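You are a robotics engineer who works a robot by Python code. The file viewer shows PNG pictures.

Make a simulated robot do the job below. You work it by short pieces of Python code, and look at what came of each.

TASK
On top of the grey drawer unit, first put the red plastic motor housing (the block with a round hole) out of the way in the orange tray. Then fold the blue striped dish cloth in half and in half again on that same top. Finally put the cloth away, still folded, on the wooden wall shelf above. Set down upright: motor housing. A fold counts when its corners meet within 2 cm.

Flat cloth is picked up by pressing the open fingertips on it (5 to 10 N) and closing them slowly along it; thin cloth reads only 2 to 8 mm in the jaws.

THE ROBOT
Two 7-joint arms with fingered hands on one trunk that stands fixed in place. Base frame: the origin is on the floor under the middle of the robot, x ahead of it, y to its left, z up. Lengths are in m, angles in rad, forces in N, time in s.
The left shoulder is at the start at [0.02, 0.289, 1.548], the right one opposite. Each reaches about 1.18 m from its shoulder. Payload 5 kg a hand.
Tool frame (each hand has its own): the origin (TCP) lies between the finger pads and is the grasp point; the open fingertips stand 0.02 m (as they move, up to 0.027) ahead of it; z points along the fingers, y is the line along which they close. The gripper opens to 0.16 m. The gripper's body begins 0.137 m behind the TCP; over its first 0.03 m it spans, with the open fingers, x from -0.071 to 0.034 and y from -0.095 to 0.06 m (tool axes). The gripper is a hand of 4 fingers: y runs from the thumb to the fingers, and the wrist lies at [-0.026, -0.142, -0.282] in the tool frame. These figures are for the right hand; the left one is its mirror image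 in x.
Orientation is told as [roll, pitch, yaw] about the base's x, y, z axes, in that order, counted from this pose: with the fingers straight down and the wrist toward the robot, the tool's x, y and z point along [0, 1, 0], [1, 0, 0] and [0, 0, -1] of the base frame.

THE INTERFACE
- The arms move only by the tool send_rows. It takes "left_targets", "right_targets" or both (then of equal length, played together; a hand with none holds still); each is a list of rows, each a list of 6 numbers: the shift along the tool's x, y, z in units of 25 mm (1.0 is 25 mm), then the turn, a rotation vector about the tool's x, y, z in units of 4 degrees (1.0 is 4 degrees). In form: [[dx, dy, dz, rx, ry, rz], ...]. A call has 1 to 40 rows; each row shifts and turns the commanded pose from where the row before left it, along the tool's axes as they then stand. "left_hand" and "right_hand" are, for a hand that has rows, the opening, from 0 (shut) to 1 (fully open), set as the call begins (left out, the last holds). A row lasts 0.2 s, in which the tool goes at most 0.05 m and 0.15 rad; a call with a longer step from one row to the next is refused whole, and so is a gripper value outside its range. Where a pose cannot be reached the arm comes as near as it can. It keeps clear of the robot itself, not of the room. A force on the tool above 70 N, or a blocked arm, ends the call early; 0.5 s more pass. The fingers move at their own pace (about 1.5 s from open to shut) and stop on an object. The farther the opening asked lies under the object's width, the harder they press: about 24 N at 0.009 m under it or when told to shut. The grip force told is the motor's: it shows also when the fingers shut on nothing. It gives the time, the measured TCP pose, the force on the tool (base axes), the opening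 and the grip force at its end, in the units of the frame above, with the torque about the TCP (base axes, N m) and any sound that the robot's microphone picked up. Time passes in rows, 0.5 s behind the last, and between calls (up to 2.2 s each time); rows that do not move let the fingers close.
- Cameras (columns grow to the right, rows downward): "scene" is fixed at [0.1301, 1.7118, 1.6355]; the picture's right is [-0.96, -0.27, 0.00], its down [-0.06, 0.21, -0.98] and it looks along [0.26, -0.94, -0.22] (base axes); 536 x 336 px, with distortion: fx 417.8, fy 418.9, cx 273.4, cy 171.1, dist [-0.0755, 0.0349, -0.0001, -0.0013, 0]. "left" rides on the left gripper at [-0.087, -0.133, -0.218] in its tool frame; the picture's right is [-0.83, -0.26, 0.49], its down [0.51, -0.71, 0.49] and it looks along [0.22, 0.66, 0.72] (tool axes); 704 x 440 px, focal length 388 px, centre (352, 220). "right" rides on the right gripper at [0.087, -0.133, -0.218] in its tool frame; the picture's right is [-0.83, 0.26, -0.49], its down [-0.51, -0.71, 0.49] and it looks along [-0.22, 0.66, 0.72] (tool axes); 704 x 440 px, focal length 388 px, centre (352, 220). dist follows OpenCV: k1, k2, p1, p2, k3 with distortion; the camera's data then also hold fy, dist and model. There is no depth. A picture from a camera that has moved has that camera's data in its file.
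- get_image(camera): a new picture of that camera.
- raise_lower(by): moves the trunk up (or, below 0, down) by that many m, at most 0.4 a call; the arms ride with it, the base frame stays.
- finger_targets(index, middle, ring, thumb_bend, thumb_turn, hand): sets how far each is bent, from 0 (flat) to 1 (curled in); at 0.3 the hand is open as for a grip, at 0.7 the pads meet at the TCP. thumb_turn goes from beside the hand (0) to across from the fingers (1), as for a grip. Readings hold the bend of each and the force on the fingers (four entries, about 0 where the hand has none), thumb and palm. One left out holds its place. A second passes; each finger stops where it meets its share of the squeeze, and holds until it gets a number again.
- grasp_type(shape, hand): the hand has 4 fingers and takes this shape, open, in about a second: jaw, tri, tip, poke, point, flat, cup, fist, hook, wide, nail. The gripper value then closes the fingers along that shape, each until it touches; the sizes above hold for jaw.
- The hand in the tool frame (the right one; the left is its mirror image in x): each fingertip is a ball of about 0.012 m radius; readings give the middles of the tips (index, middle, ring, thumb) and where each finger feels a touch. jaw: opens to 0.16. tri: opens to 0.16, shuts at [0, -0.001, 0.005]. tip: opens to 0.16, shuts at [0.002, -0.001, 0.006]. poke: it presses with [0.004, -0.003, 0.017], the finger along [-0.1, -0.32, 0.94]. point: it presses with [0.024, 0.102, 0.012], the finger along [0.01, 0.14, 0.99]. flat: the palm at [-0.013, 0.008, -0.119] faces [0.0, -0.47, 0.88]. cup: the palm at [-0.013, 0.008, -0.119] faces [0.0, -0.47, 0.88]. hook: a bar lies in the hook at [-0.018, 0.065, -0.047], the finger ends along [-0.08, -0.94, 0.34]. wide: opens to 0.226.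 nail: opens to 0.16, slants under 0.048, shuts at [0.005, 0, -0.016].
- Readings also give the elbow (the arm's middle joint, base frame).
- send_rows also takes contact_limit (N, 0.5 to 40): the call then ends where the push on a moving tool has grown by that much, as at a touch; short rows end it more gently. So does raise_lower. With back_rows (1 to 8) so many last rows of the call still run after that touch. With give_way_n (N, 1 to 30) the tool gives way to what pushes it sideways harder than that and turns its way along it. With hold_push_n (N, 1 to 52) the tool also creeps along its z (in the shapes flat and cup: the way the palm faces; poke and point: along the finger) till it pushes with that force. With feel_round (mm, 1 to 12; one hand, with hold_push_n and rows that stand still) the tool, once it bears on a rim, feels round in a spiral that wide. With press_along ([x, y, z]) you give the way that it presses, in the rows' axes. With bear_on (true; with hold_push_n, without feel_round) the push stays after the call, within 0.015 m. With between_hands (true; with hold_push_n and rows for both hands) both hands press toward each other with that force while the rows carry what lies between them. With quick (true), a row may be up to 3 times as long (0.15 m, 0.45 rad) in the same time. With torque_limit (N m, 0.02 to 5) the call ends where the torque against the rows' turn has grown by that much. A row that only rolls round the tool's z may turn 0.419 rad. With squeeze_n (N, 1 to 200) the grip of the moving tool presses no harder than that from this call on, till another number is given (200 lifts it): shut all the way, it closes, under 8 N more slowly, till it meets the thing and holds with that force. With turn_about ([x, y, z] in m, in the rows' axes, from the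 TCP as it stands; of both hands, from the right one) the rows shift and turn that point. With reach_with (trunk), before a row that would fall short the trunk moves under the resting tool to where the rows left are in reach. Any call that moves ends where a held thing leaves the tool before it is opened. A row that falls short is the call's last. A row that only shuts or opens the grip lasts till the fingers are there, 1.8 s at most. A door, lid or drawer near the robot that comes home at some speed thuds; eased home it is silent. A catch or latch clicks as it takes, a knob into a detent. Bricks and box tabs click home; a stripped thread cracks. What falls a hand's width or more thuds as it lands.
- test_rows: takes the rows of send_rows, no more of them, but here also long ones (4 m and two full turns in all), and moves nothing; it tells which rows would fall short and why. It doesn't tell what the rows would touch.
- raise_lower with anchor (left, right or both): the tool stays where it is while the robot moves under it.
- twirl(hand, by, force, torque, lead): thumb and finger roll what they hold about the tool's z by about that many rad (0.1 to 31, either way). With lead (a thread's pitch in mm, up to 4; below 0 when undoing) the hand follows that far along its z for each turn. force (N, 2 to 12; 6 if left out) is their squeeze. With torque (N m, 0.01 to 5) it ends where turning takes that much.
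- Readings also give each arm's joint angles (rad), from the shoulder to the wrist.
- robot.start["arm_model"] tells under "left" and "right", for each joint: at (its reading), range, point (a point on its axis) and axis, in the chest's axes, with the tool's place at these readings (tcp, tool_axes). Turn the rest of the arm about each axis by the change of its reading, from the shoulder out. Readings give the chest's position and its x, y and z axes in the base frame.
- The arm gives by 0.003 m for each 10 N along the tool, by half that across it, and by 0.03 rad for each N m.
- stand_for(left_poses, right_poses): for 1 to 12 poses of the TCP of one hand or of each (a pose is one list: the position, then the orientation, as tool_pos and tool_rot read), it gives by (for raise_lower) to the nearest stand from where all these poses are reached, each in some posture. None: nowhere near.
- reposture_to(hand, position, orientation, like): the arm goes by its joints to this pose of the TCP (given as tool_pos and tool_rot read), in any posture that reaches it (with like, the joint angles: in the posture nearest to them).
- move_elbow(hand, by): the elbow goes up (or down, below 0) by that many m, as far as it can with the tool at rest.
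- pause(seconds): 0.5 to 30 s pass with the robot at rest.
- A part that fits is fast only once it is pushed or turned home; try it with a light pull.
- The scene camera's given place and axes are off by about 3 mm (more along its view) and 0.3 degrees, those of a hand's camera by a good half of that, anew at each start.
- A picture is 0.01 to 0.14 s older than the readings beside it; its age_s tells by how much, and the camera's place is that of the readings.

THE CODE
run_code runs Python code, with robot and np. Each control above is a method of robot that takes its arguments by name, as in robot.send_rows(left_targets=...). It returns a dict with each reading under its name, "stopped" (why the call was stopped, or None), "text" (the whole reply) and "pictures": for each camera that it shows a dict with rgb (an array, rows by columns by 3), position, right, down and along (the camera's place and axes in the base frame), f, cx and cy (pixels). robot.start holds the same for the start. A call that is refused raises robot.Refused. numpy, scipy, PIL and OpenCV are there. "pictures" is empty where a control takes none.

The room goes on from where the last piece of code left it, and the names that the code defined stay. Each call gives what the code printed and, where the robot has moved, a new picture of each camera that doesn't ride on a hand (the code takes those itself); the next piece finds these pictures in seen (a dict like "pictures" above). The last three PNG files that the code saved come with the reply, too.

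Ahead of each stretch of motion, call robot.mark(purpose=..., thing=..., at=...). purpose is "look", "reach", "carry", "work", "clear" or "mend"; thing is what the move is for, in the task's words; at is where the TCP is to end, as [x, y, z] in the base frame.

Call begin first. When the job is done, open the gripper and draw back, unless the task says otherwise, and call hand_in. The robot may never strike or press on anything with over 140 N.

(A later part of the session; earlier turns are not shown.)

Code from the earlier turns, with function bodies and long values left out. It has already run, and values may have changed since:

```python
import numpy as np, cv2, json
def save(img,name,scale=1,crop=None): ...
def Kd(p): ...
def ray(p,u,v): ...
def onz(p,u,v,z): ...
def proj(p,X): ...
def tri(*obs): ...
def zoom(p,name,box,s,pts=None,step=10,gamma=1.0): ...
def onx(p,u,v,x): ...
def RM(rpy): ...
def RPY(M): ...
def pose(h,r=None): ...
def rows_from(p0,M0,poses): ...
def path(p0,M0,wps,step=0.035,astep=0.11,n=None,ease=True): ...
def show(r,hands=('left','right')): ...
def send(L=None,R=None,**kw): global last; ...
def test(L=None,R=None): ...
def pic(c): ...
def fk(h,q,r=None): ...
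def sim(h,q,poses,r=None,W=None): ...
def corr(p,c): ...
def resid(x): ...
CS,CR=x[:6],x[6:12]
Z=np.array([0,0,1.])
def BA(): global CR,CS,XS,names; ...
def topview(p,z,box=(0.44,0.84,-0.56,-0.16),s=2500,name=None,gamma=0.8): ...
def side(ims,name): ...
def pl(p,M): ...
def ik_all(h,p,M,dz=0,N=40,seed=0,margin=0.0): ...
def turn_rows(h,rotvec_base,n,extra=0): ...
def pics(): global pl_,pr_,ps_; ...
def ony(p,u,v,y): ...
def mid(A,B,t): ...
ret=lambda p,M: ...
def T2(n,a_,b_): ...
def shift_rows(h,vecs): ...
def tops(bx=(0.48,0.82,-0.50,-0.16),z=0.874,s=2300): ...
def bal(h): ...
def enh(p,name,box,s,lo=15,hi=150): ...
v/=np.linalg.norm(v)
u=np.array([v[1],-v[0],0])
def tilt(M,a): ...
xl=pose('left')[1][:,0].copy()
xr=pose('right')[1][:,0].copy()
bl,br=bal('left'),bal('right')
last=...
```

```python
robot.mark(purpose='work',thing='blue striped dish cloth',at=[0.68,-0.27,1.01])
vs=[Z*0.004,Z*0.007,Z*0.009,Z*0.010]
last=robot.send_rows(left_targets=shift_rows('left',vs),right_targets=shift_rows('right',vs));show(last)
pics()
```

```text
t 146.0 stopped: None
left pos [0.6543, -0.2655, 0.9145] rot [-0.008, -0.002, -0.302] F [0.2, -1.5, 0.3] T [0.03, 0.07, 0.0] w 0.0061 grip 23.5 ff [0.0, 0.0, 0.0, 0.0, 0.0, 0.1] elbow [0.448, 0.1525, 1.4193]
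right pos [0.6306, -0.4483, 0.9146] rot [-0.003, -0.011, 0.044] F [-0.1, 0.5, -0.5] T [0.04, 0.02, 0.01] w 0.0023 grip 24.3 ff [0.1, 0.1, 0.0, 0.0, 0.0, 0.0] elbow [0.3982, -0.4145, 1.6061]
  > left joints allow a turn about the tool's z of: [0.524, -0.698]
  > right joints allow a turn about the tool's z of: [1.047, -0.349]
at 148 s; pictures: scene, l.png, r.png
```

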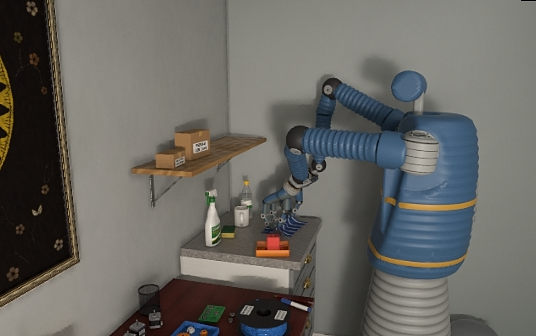

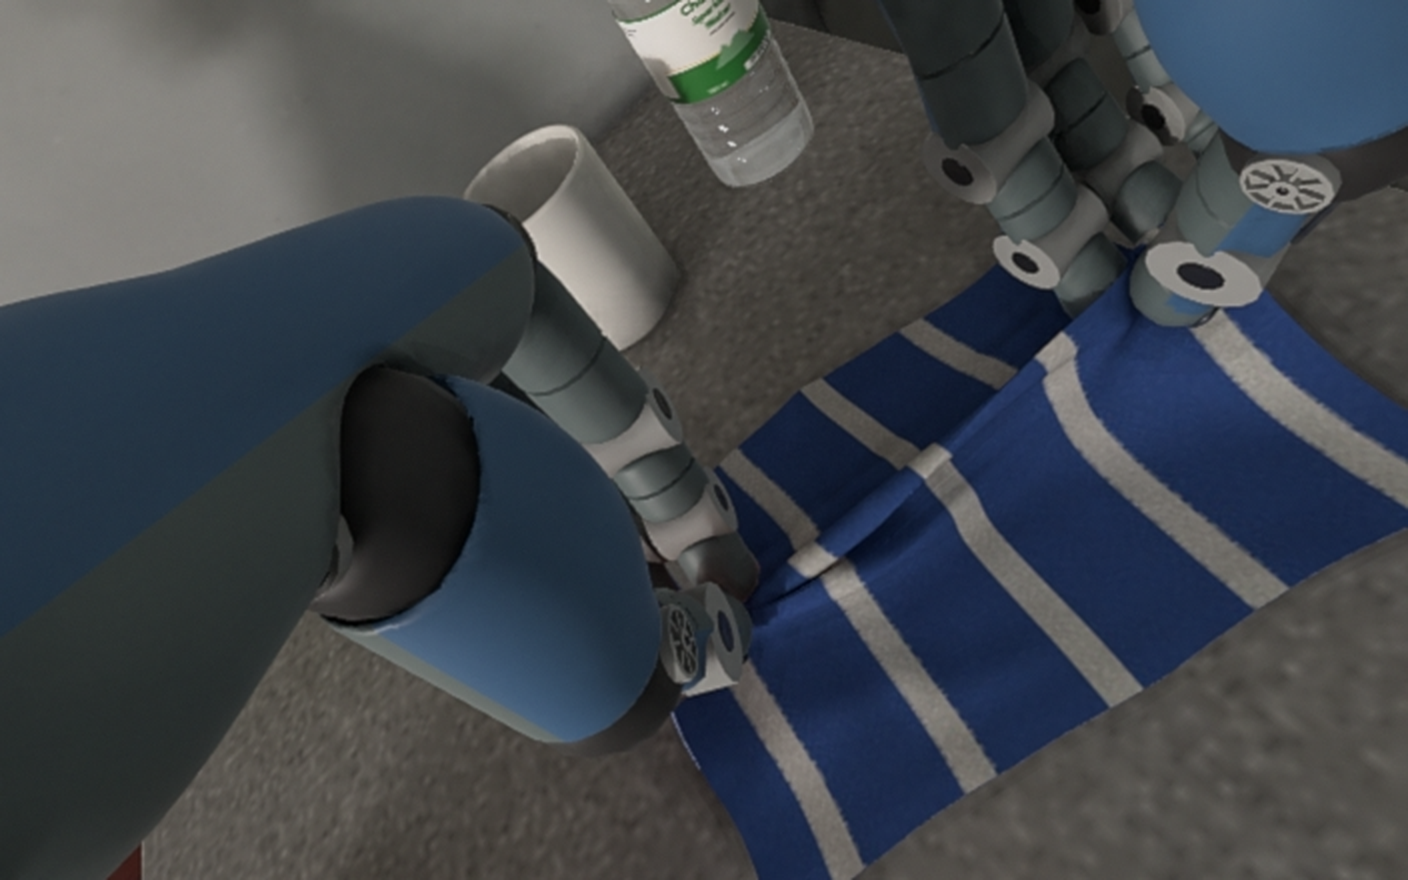

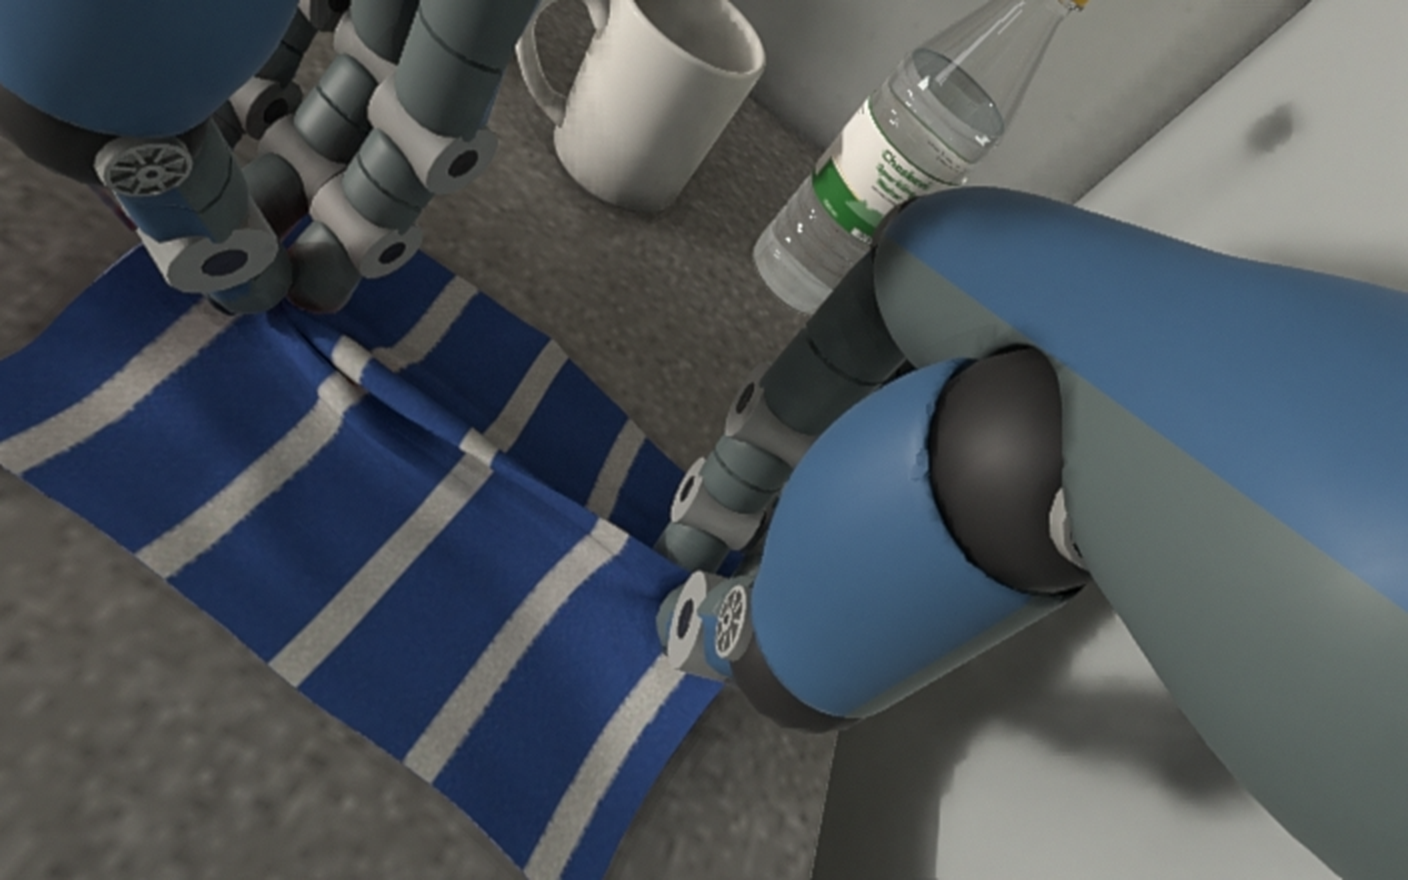

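```python
pL,M_L=pose('left');pR,M_R=pose('right')
gL=np.array([pL[0],pL[1]-0.0005,0.891]);gR=np.array([pR[0],pR[1]+0.0005,0.891])
ML0,MR0=M_L.copy(),M_R.copy()
Lp=path(pL,M_L,[(gL+Z*0.085+u*0.01,tilt(ML0,-0.05)),(gL+Z*0.125+u*0.045,tilt(ML0,-0.15))],n=9)
Rp=path(pR,M_R,[(gR+Z*0.085+u*0.01,tilt(MR0,-0.05)),(gR+Z*0.125+u*0.045,tilt(MR0,-0.15))],n=9)
test(L=Lp,R=Rp)
print([e.round(3) for q,e in sim('right',last['right_joint angles'],Rp)][-1])
send(L=Lp,R=Rp)
pics()
```

```text
every row is in reach
left fingertips at the last pose, as now bent (base frame): [[0.708, -0.287, 1.012], [0.713, -0.258, 1.014], [0.721, -0.23, 1.018], [0.691, -0.271, 1.014]]
right fingertips at the last pose, as now bent (base frame): [[0.689, -0.443, 1.012], [0.685, -0.473, 1.014], [0.683, -0.503, 1.019], [0.667, -0.454, 1.014]]
[ 0.366 -0.412  1.662]
t 153.1 stopped: None
left pos [0.6978, -0.2741, 1.0146] rot [0.025, -0.151, -0.303] F [0.2, -0.8, 0.4] T [0.02, 0.0, 0.02] w 0.0056 grip 24.5 ff [0.1, 0.0, 0.1, 0.1, 0.1, 0.0] elbow [0.4412, 0.159, 1.4821]
right pos [0.6753, -0.4531, 1.0192] rot [-0.022, -0.164, 0.042] F [0.5, 0.4, -0.6] T [-0.02, 0.03, -0.01] w 0.0014 grip 23.8 ff [0.1, 0.1, 0.0, 0.0, 0.0, 0.0] elbow [0.358, -0.4061, 1.6708]
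  > left joints allow a turn about the tool's z of: [0.698, -0.698]
  > right joints allow a turn about the tool's z of: [1.047, -3.84]
at 155 s; pictures: scene, l.png, r.png
```

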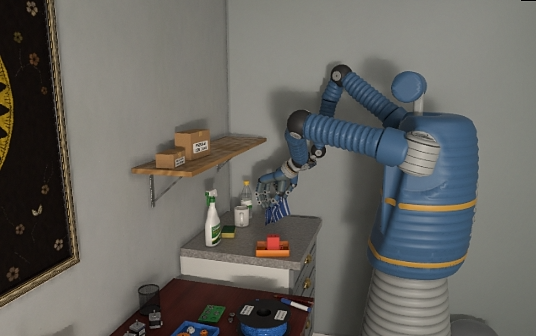

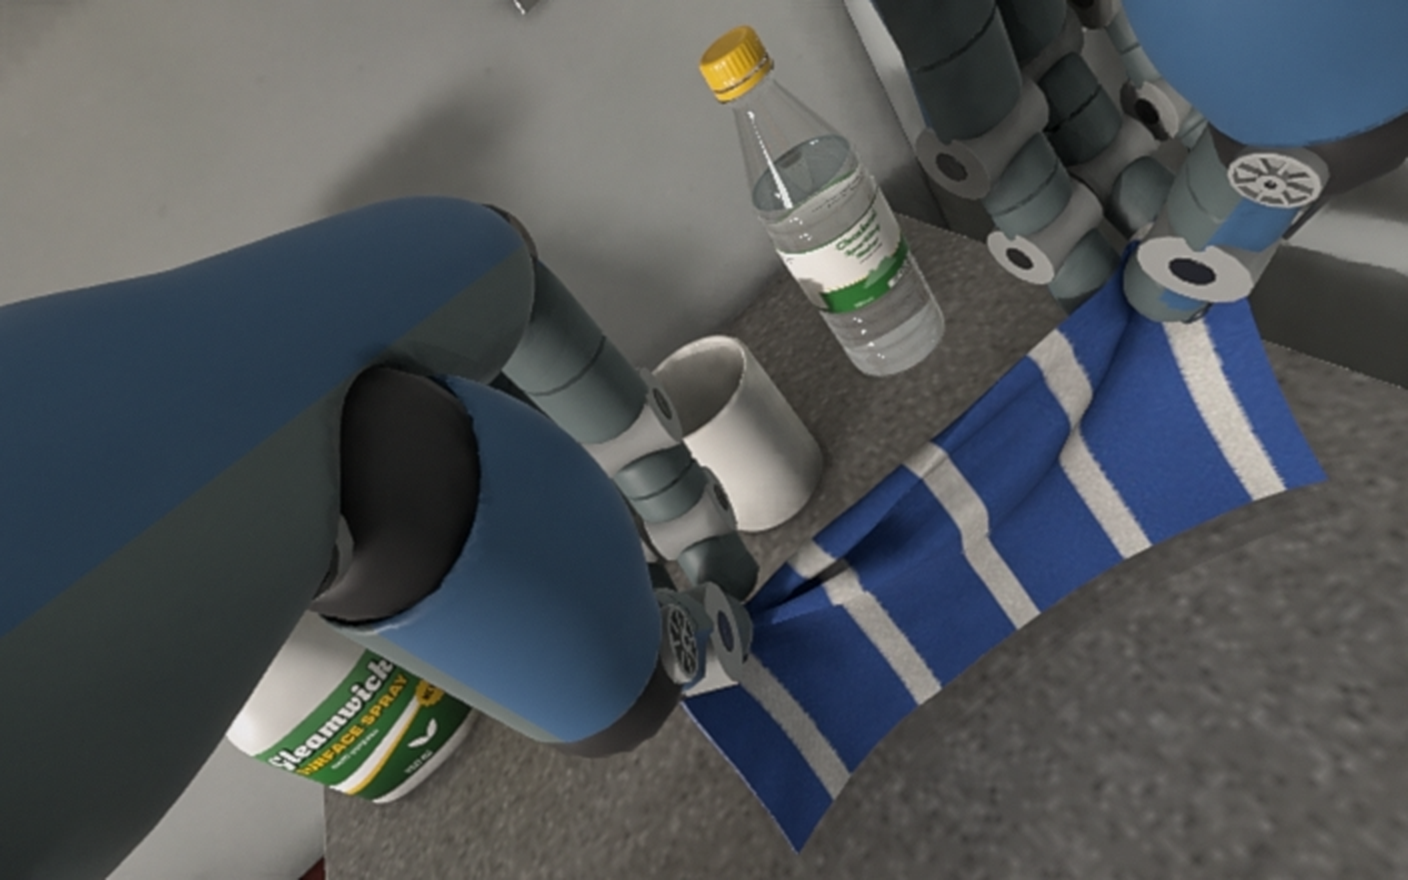

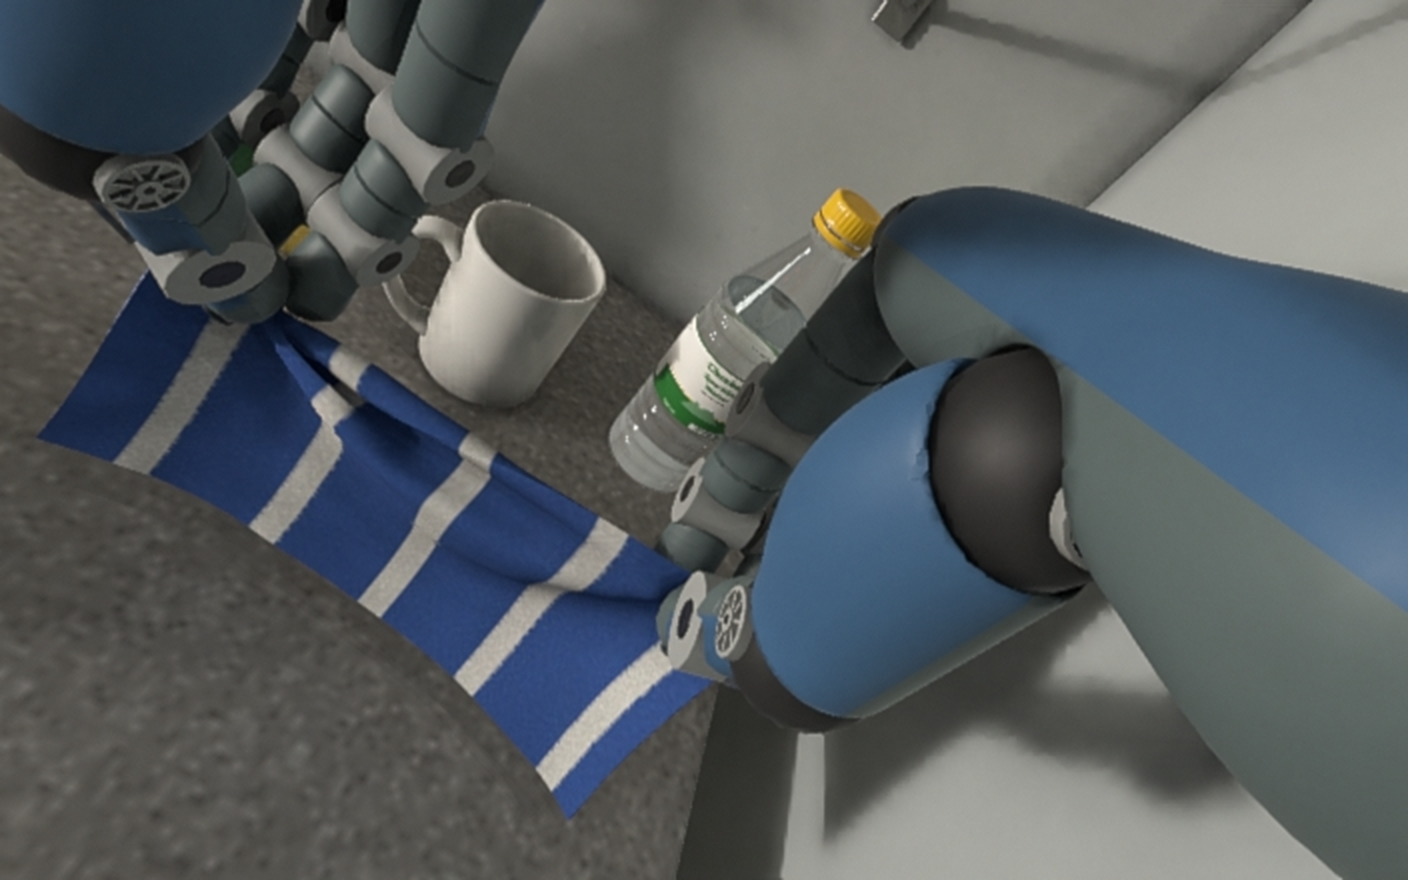

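```python
cr=corr(pr_,CR*0.5)
T2('NL',(20,218.5),(400,426));T2('NR',(284.5,410),(663,239))
T2('s1',(67,234),(420,392));T2('s2',(132,267),(465,348));T2('s3',(185,304),(514,311));T2('s4',(232,343),(568,275));T2('s5',(272,390),(634,247))
T2('top s3',(239,226),(463,229));T2('top s4',(306,265),(524,172));T2('top s2',(175,184),(405,277))
zoom(ps_,'z1.png',(240,160,330,240),12,gamma=0.7)
```

```text
NL [ 0.6722 -0.2296  0.9067] [0.0028, 0.0028]
NR [ 0.6425 -0.4726  0.8986] [0.0016, 0.0016]
s1 [ 0.6846 -0.2567  0.8993] [0.002, 0.002]
s2 [ 0.6871 -0.309   0.8979] [0.0025, 0.0025]
s3 [ 0.6838 -0.3601  0.8933] [0.0024, 0.0024]
s4 [ 0.6723 -0.4101  0.8968] [0.0015, 0.0015]
s5 [ 0.6531 -0.4573  0.8967] [0.0015, 0.0015]
top s3 [ 0.6905 -0.3636  1.0037] [0.0011, 0.0011]
top s4 [ 0.6814 -0.4146  1.0148] [0.0014, 0.0014]
top s2 [ 0.6998 -0.3124  0.9967] [0.0005, 0.0005]
at 155 s; pictures: z1.png
```

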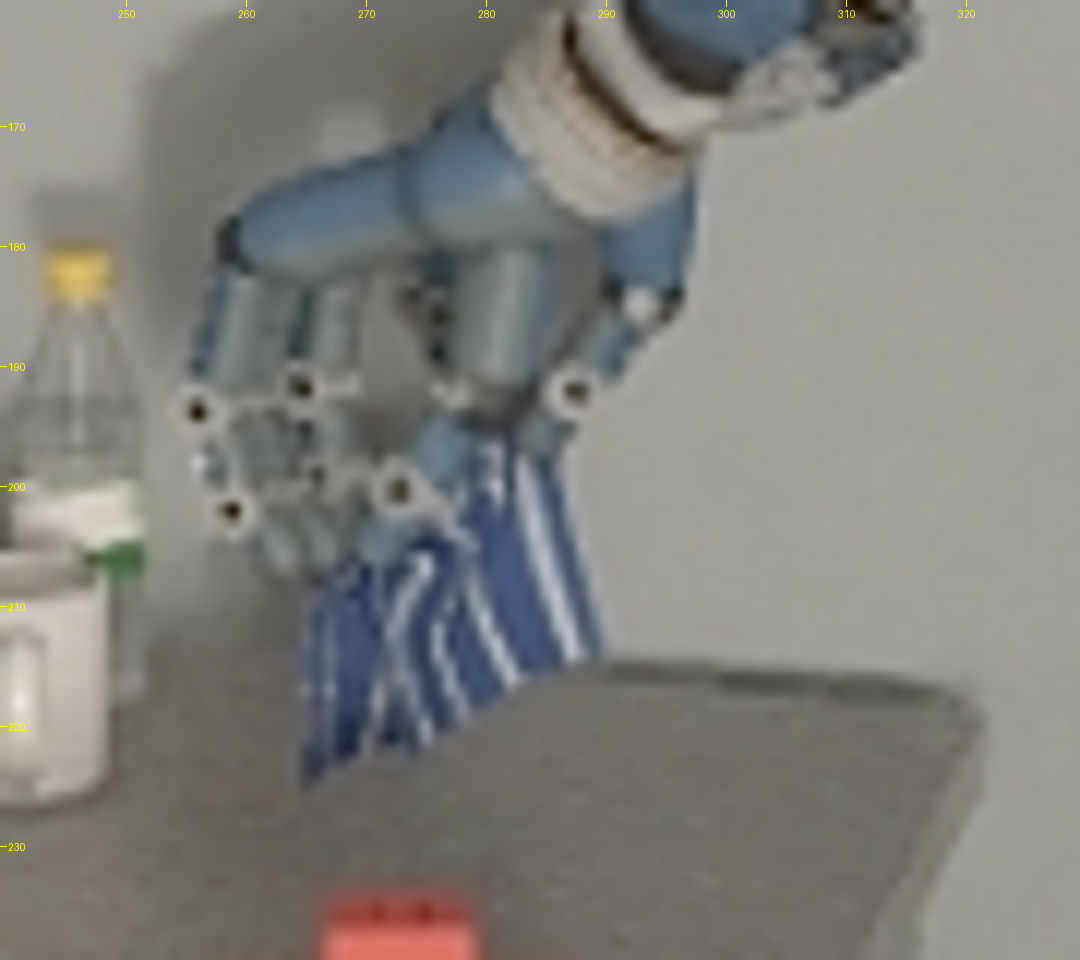

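```python
cs=corr(ps_,CS)
for n,X in (('NL',(0.6722,-0.2296,0.9067)),('NR',(0.6425,-0.4726,0.8986)),('s1',(0.6846,-0.2567,0.8993)),('s3',(0.6838,-0.3601,0.8933))): print(n,proj(cs,np.array(X)))
for y in (-0.23,-0.245,-0.26): print(ony(cs,264.7,225,y))
pL,M_L=pose('left');pR,M_R=pose('right')
def laypath(p,M,g,M0,n=16):
    # (along u from the pinch place, height over pinch height, tilt)
    W=[(0.020,0.108,-0.22),(-0.015,0.088,-0.32),(-0.050,0.058,-0.45),(-0.080,0.028,-0.56),(-0.105,0.006,-0.62)]
    return path(p,M,[(g+u*a+Z*b,tilt(M0,c)) for a,b,c in W],n=n)
Lp=laypath(pL,M_L,gL,ML0);Rp=laypath(pR,M_R,gR,MR0)
test(L=Lp+[(Lp[-1][0]+Z*0.04-u*0.04,Lp[-1][1])],R=Rp+[(Rp[-1][0]+Z*0.04-u*0.04,Rp[-1][1])])
test(L=Lp,R=Rp)
for h,P in (('left',Lp),('right',Rp)):
    s=sim(h,last[h+'_joint angles'],P);print(h,s[-1][0].round(2),s[-1][1].round(3),min(e[1] for q,e in s))
    p,M=P[-1];print('wrist',p+M@np.array([0,-0.142,-0.282]),'cam',p+M@np.array([0.087 if h=='right' else -0.087,-0.133,-0.218]),'thumb base',p+M@np.array([0,-0.095,-0.137]))
```

```text
NL [[272.159  227.3746]]
NR [[288.901  214.9309]]
s1 [[271.2583 226.7754]]
s3 [[276.6051 221.5338]]
[ 0.7119 -0.23    0.9154]
[ 0.7164 -0.245   0.9099]
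[ 0.7209 -0.26    0.9043]
every row is in reach
left fingertips at the last pose, as now bent (base frame): [[0.521, -0.262, 0.94], [0.526, -0.233, 0.943], [0.531, -0.205, 0.949], [0.506, -0.246, 0.933]]
right fingertips at the last pose, as now bent (base frame): [[0.5, -0.421, 0.936], [0.496, -0.451, 0.938], [0.492, -0.481, 0.943], [0.48, -0.433, 0.928]]
every row is in reach
left fingertips at the last pose, as now bent (base frame): [[0.561, -0.266, 0.9], [0.565, -0.238, 0.903], [0.571, -0.21, 0.909], [0.545, -0.251, 0.893]]
right fingertips at the last pose, as now bent (base frame): [[0.54, -0.426, 0.896], [0.536, -0.456, 0.898], [0.531, -0.486, 0.903], [0.52, -0.438, 0.888]]
left [ 1.54 -0.45  0.7   1.66 -2.8  -1.57  2.37] [0.411 0.071 1.361] 0.07079253600826782
wrist [ 0.2777 -0.1938  1.0451] cam [ 0.2983 -0.2844  0.9894] thumb base [ 0.3976 -0.2176  0.9541]
right [ 1.7   0.42 -0.19  2.21 -0.46  1.8  -0.2 ] [ 0.426 -0.48   1.416] -0.4796727737509252
wrist [ 0.2459 -0.4258  1.0419] cam [ 0.2896 -0.343   0.9873] thumb base [ 0.369  -0.4327  0.9522]
at 158 s; pictures: scene
```

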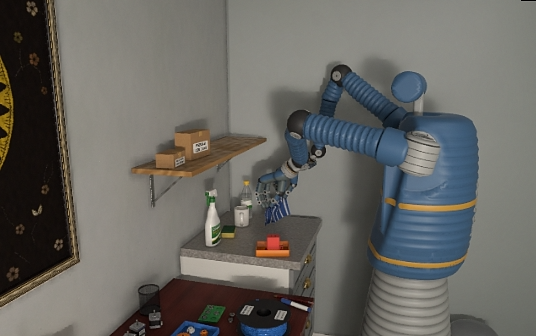

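```python
pics();cr=corr(pr_,CR*0.5);cs=corr(ps_,CS)
zoom(ps_,'z1.png',(250,185,310,235),18,gamma=0.7)
print(CS,CR)
```

```text
[ 0.0001 -0.0006  0.0017  0.0032  0.0011 -0.0018] [-0.0003  0.0059 -0.0007 -0.0011  0.0023  0.005 ]
at 162 s; pictures: l.png, r.png, z1.png
```

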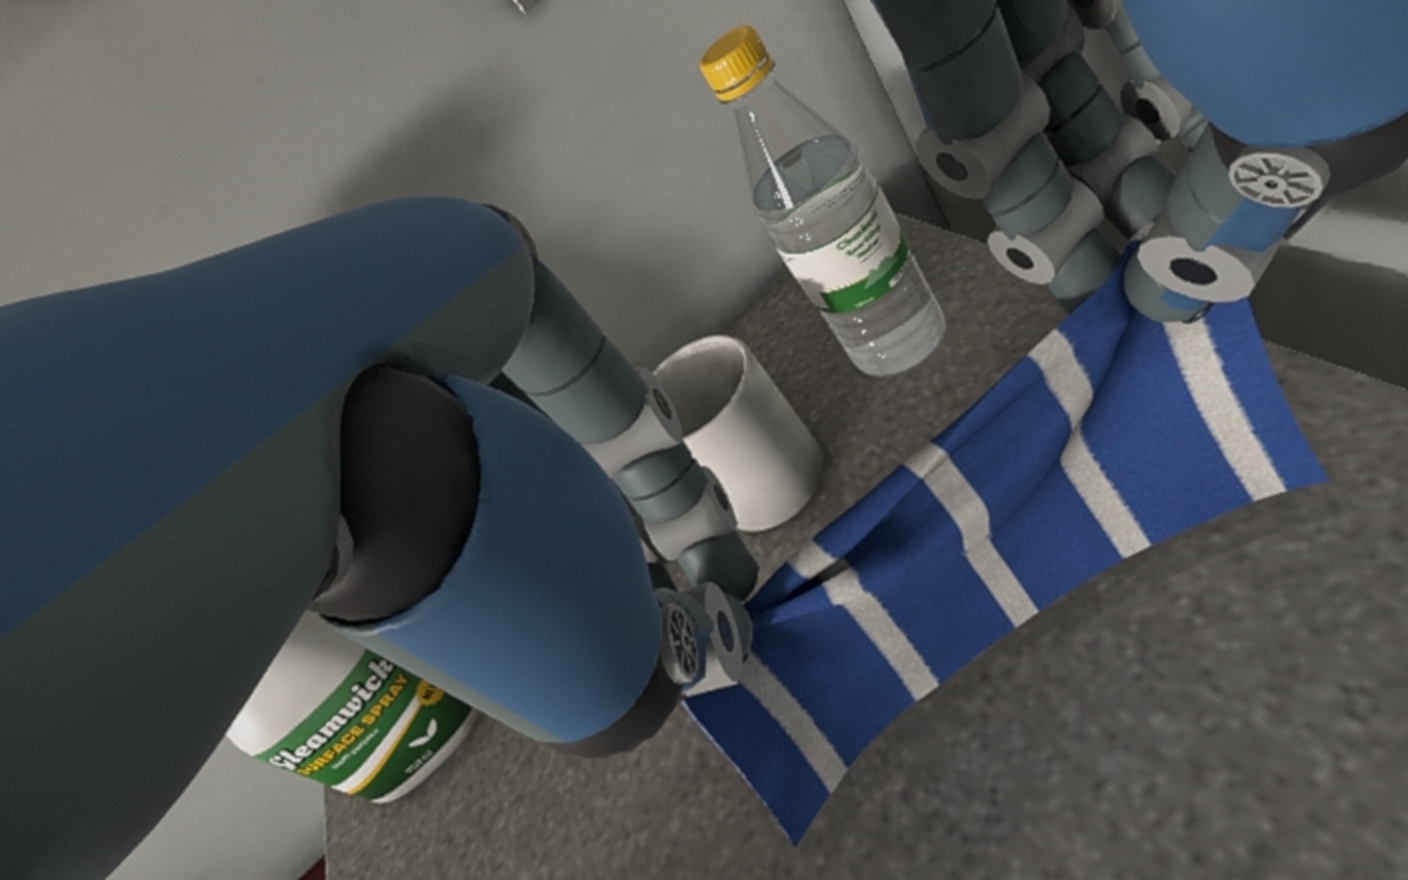

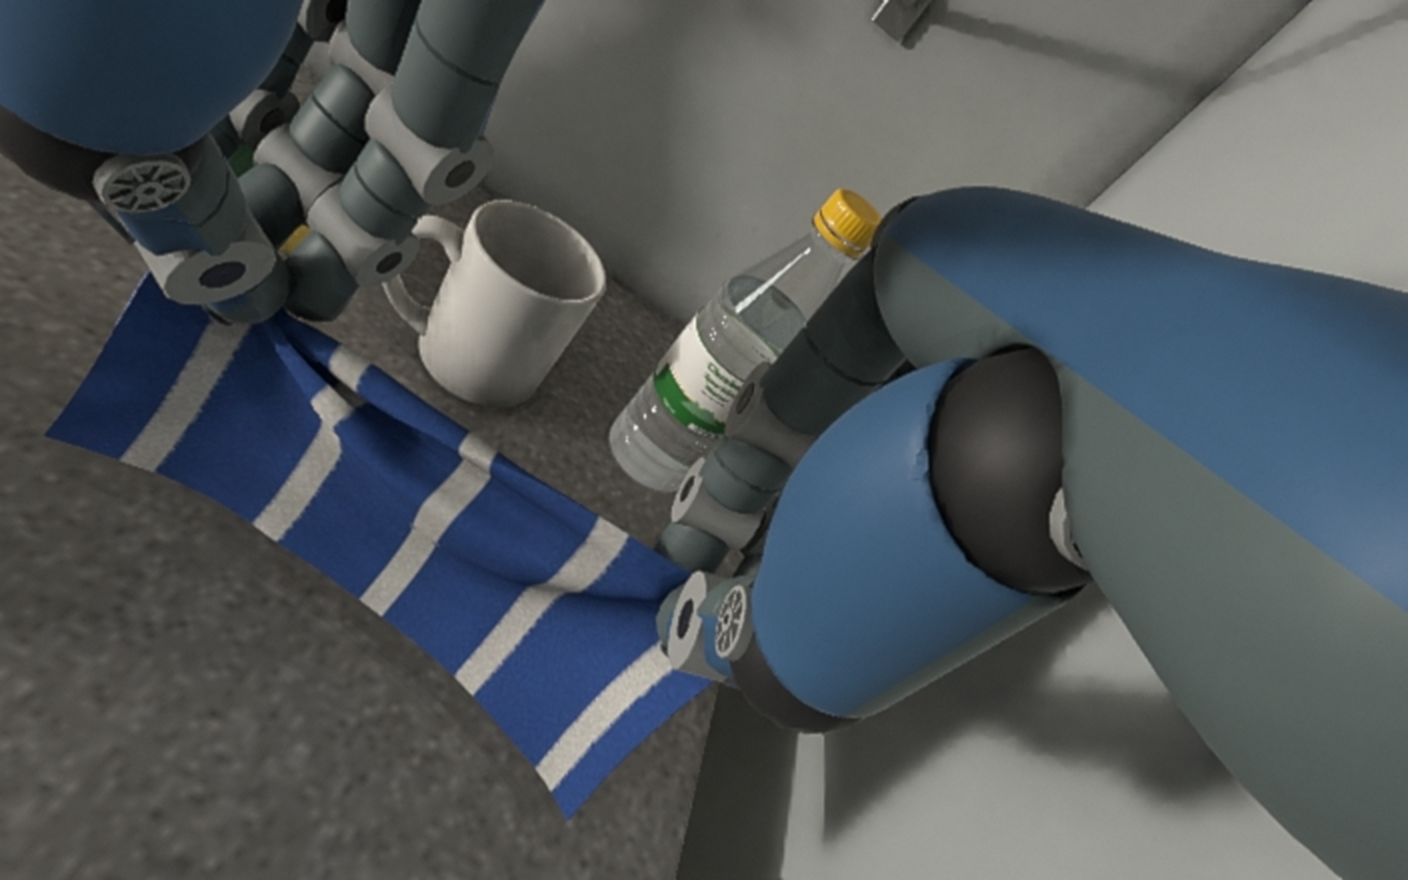

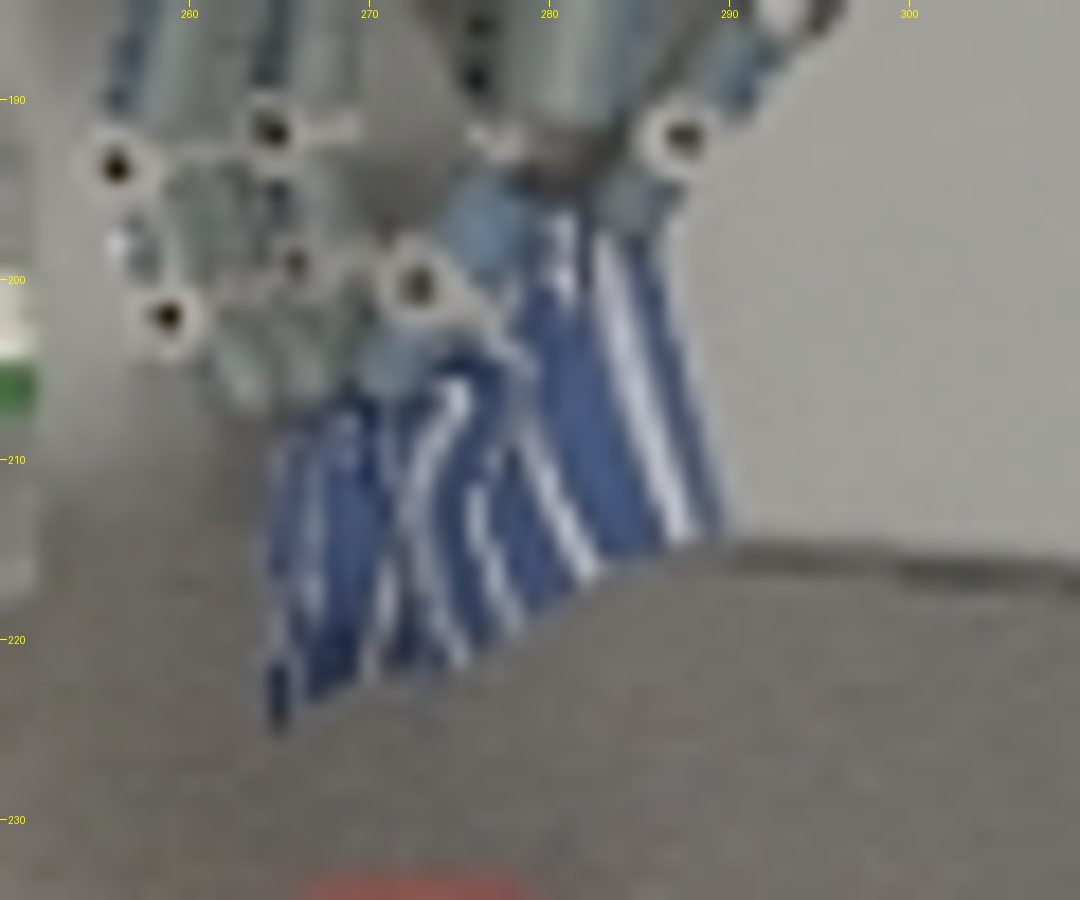

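```python
def T3(n,s_,r_=None,l_=None):
    a=[(cs,*s_)]+([(cr,*r_)] if r_ else [])+([(pl_,*l_)] if l_ else [])
    X,e=tri(*a);print(n,X,e);return X
T3('s1',(270,222),(69,233),(417,389));T3('s2',(275,221),(133,266),(463,346));T3('s3',(278.2,219),(185,304),(513,311));T3('s4',(282.4,216.3),(232,344),(568,275));T3('s5',(287.5,214.3),(272,391),(634,248))
T3('NR',(290,214),(284.5,410),(663,240))
T3('NL?',(272.5,222.5),(23.5,217),(398,423));T3('NL?',(266.8,223.6),(23.5,217),(398,423));T3('NL?',(265,225),(23.5,217),(398,423))
```

```text
s1 [ 0.683  -0.2603  0.9176] [0.0109, 0.0054, 0.0065]
s2 [ 0.6799 -0.3105  0.9132] [0.0006, 0.0027, 0.0025]
s3 [ 0.6753 -0.359   0.9088] [0.0006, 0.0029, 0.0028]
s4 [ 0.6648 -0.4075  0.9096] [0.001, 0.0021, 0.002]
s5 [ 0.6469 -0.4529  0.9082] [0.0009, 0.0023, 0.0021]
NR [ 0.6377 -0.4689  0.9064] [0.0024, 0.003, 0.0017]
NL? [ 0.6671 -0.2365  0.9272] [0.0061, 0.0032, 0.0056]
NL? [ 0.6824 -0.2298  0.9143] [0.0206, 0.0082, 0.0126]
NL? [ 0.6885 -0.2264  0.906 ] [0.0234, 0.0092, 0.0142]
at 162 s; pictures: none, as the robot has not moved
```

```python
def laypath(p,M,g,M0,n=17):
    W=[(0.032,0.100,-0.20),(-0.003,0.082,-0.30),(-0.038,0.058,-0.42),(-0.068,0.032,-0.53),(-0.097,0.011,-0.60)]
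    return path(p,M,[(g+u*a+Z*b,tilt(M0,c)) for a,b,c in W],n=n)
pL,M_L=pose('left');pR,M_R=pose('right')
Lp=laypath(pL,M_L,gL,ML0);Rp=laypath(pR,M_R,gR,MR0)
robot.mark(purpose='work',thing='blue striped dish cloth',at=[float(x) for x in Lp[-1][0]])
send(L=Lp,R=Rp)
pics();tops(bx=(0.46,0.76,-0.50,-0.18))
```

```text
t 165.9 stopped: None
left pos [0.5586, -0.2537, 0.9036] rot [0.123, -0.59, -0.347] F [0.0, -1.5, -0.8] T [-0.02, -0.02, 0.0] w 0.0056 grip 24.0 ff [0.1, 0.0, 0.0, 0.0, 0.1, 0.1] elbow [0.419, 0.089, 1.3638]
right pos [0.5334, -0.4372, 0.8994] rot [-0.11, -0.601, 0.079] F [1.3, 2.1, -0.4] T [0.01, -0.02, -0.01] w 0.0008 grip 24.6 ff [0.0, 0.0, 0.0, 0.1, 0.0, 0.0] elbow [0.4288, -0.4696, 1.4304]
  > left joints allow a turn about the tool's z of: [0.175, -1.047]
  > right joints allow a turn about the tool's z of: [6.283, -3.665]
at 166 s; pictures: scene, l.png, r.png, t.png
```

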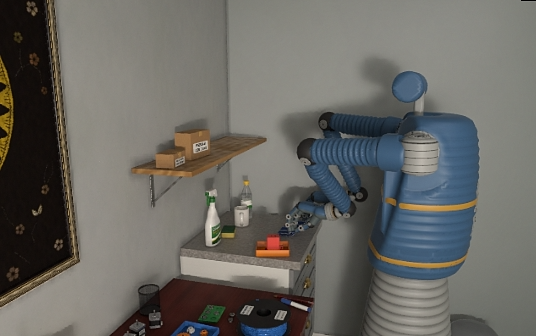

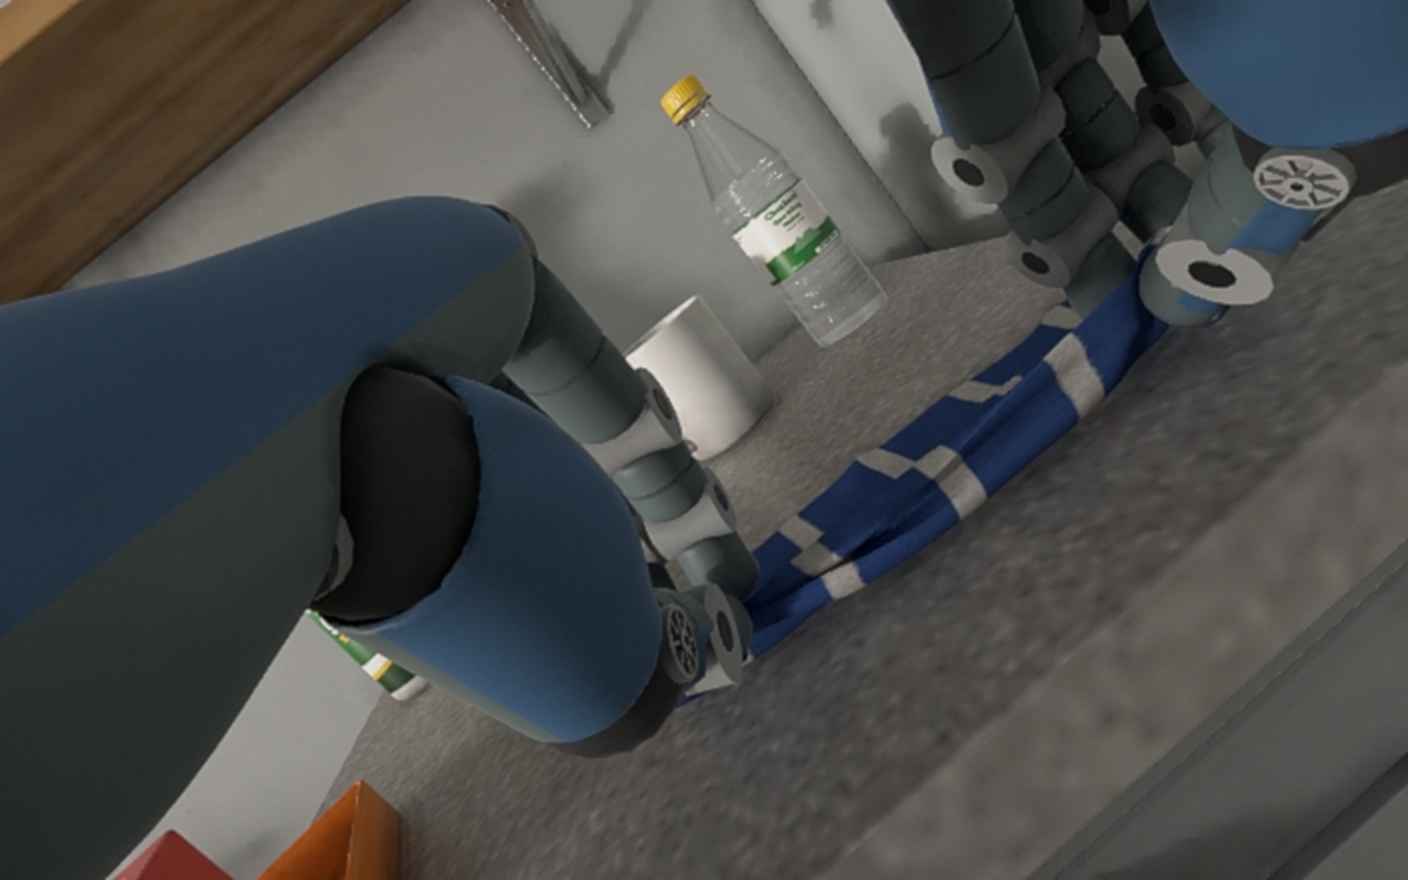

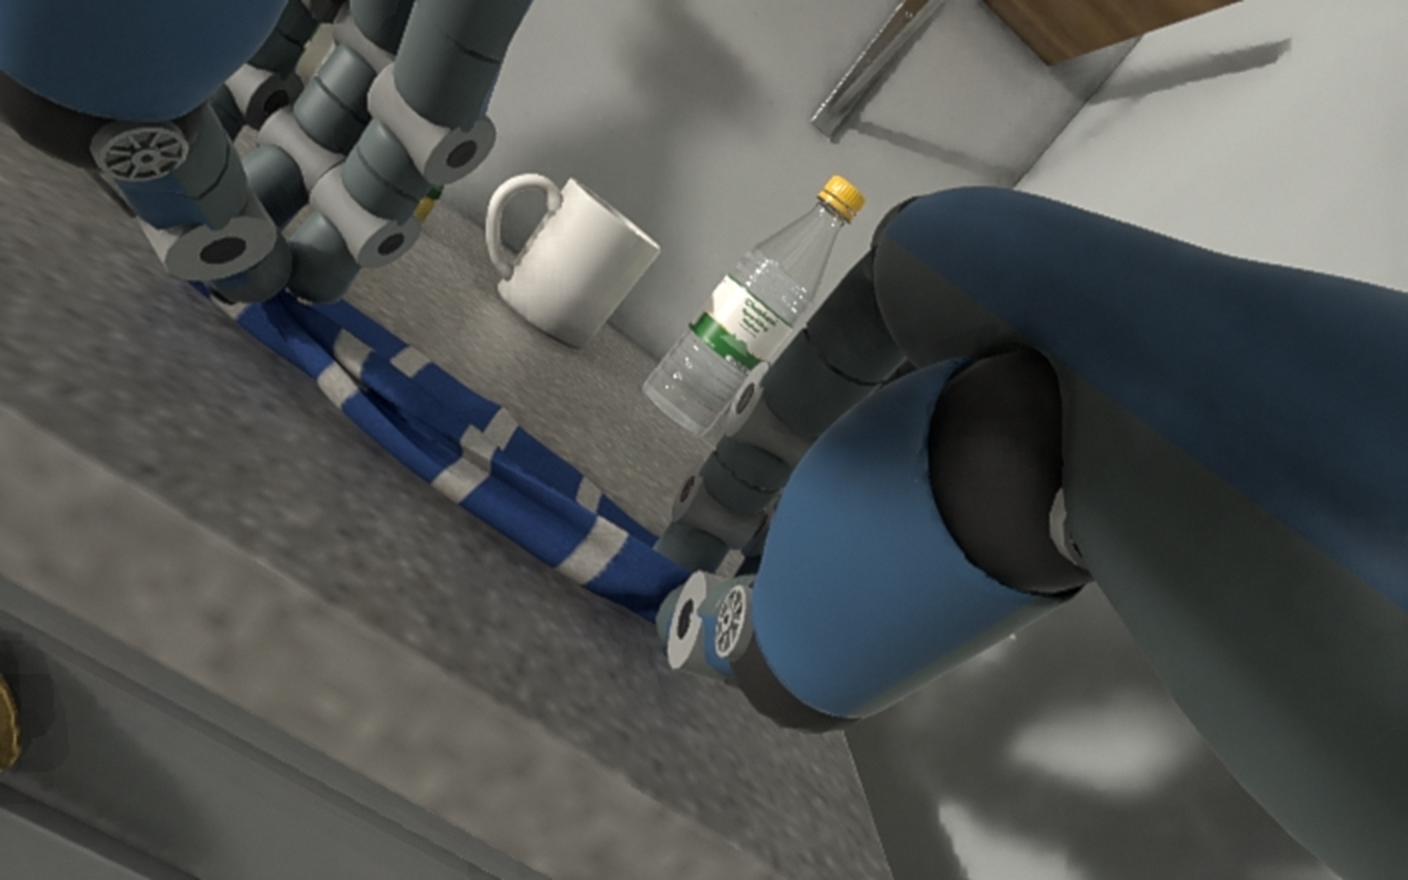

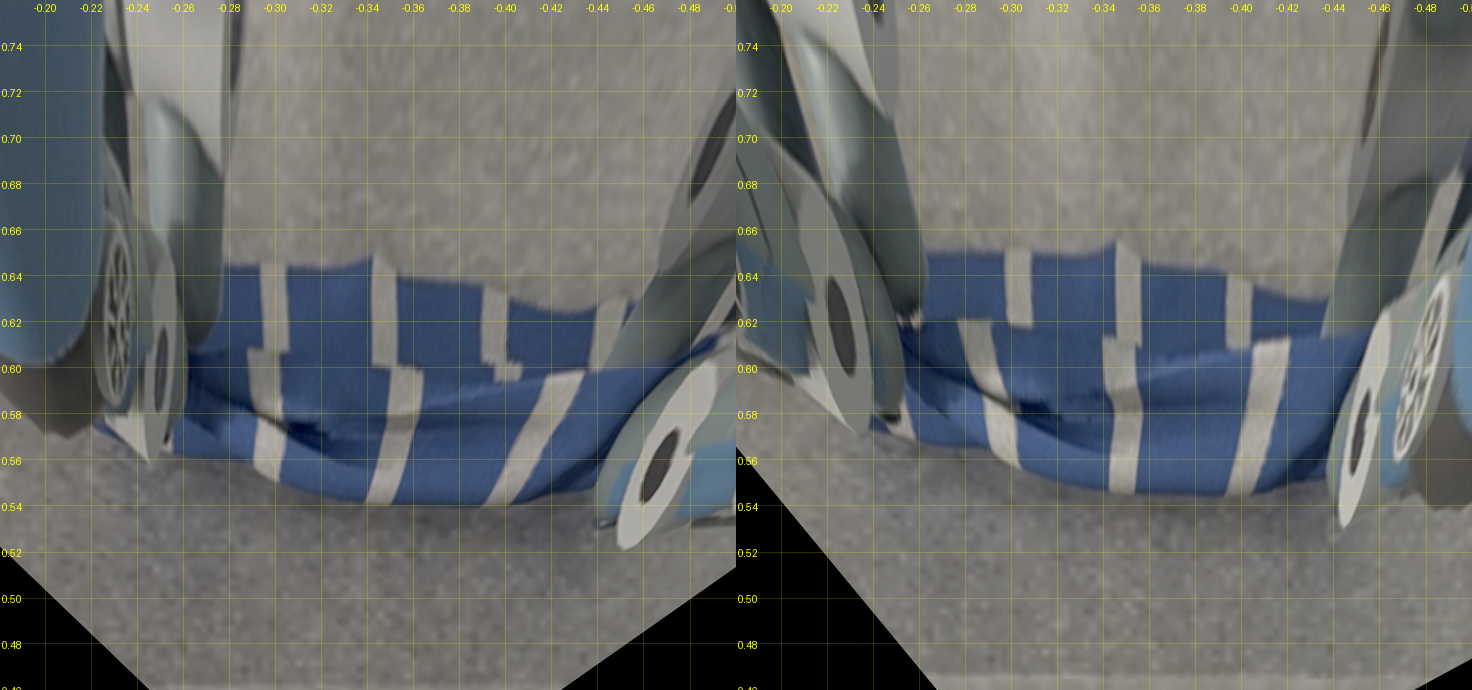

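```python
pL,M_L=pose('left');pR,M_R=pose('right')
def rel(p,M,M0,dy):
    P=[(p+Z*0.002,M),(p+Z*0.004-u*0.002,M),(p+Z*0.006-u*0.010,M),(p+Z*0.010-u*0.022,M)]
    return P+path(P[-1][0],M,[(p+Z*0.035-u*0.04,tilt(M0,-0.5)),(p+Z*0.075-u*0.02+v*dy*0.5,tilt(M0,-0.25)),(p+Z*0.10+u*0.02+v*dy,tilt(M0,0.0))],n=9)
Lp=rel(pL,M_L,ML0,0.02);Rp=rel(pR,M_R,MR0,0.0)
test(L=Lp,R=Rp)
print(min(e[1] for q,e in sim('right',last['right_joint angles'],Rp)))
robot.mark(purpose='clear',thing='blue striped dish cloth',at=[float(x) for x in Lp[-1][0]])
send(L=Lp,R=Rp,left_hand=0.25,right_hand=0.25)
pics();tops(bx=(0.46,0.76,-0.50,-0.18))
```

```text
every row is in reach
left fingertips at the last pose, as now bent (base frame): [[0.589, -0.249, 0.997], [0.595, -0.221, 0.999], [0.604, -0.193, 1.002], [0.573, -0.234, 1.002]]
right fingertips at the last pose, as now bent (base frame): [[0.566, -0.428, 0.993], [0.562, -0.459, 0.995], [0.561, -0.489, 1.0], [0.545, -0.44, 0.998]]
-0.47658489252567016
t 169.6 stopped: None
left pos [0.5804, -0.2361, 1.0036] rot [-0.017, 0.0, -0.302] F [0.0, -0.3, 0.4] T [-0.02, 0.02, 0.01] w 0.0418 grip 0.1 ff [0.0, 0.1, 0.0, 0.0, 0.1, 0.1] elbow [0.4547, 0.2132, 1.4735]
right pos [0.5522, -0.439, 0.9999] rot [-0.003, -0.008, 0.039] F [-0.1, 0.3, 0.1] T [0.02, 0.04, 0.03] w 0.0412 grip 0.1 ff [0.0, 0.0, 0.0, 0.0, 0.0, 0.1] elbow [0.3505, -0.383, 1.6898]
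  > left joints allow a turn about the tool's z of: [0.698, -1.222]
  > right joints allow a turn about the tool's z of: [1.047, -3.665]
at 170 s; pictures: scene, l.png, r.png, t.png
```

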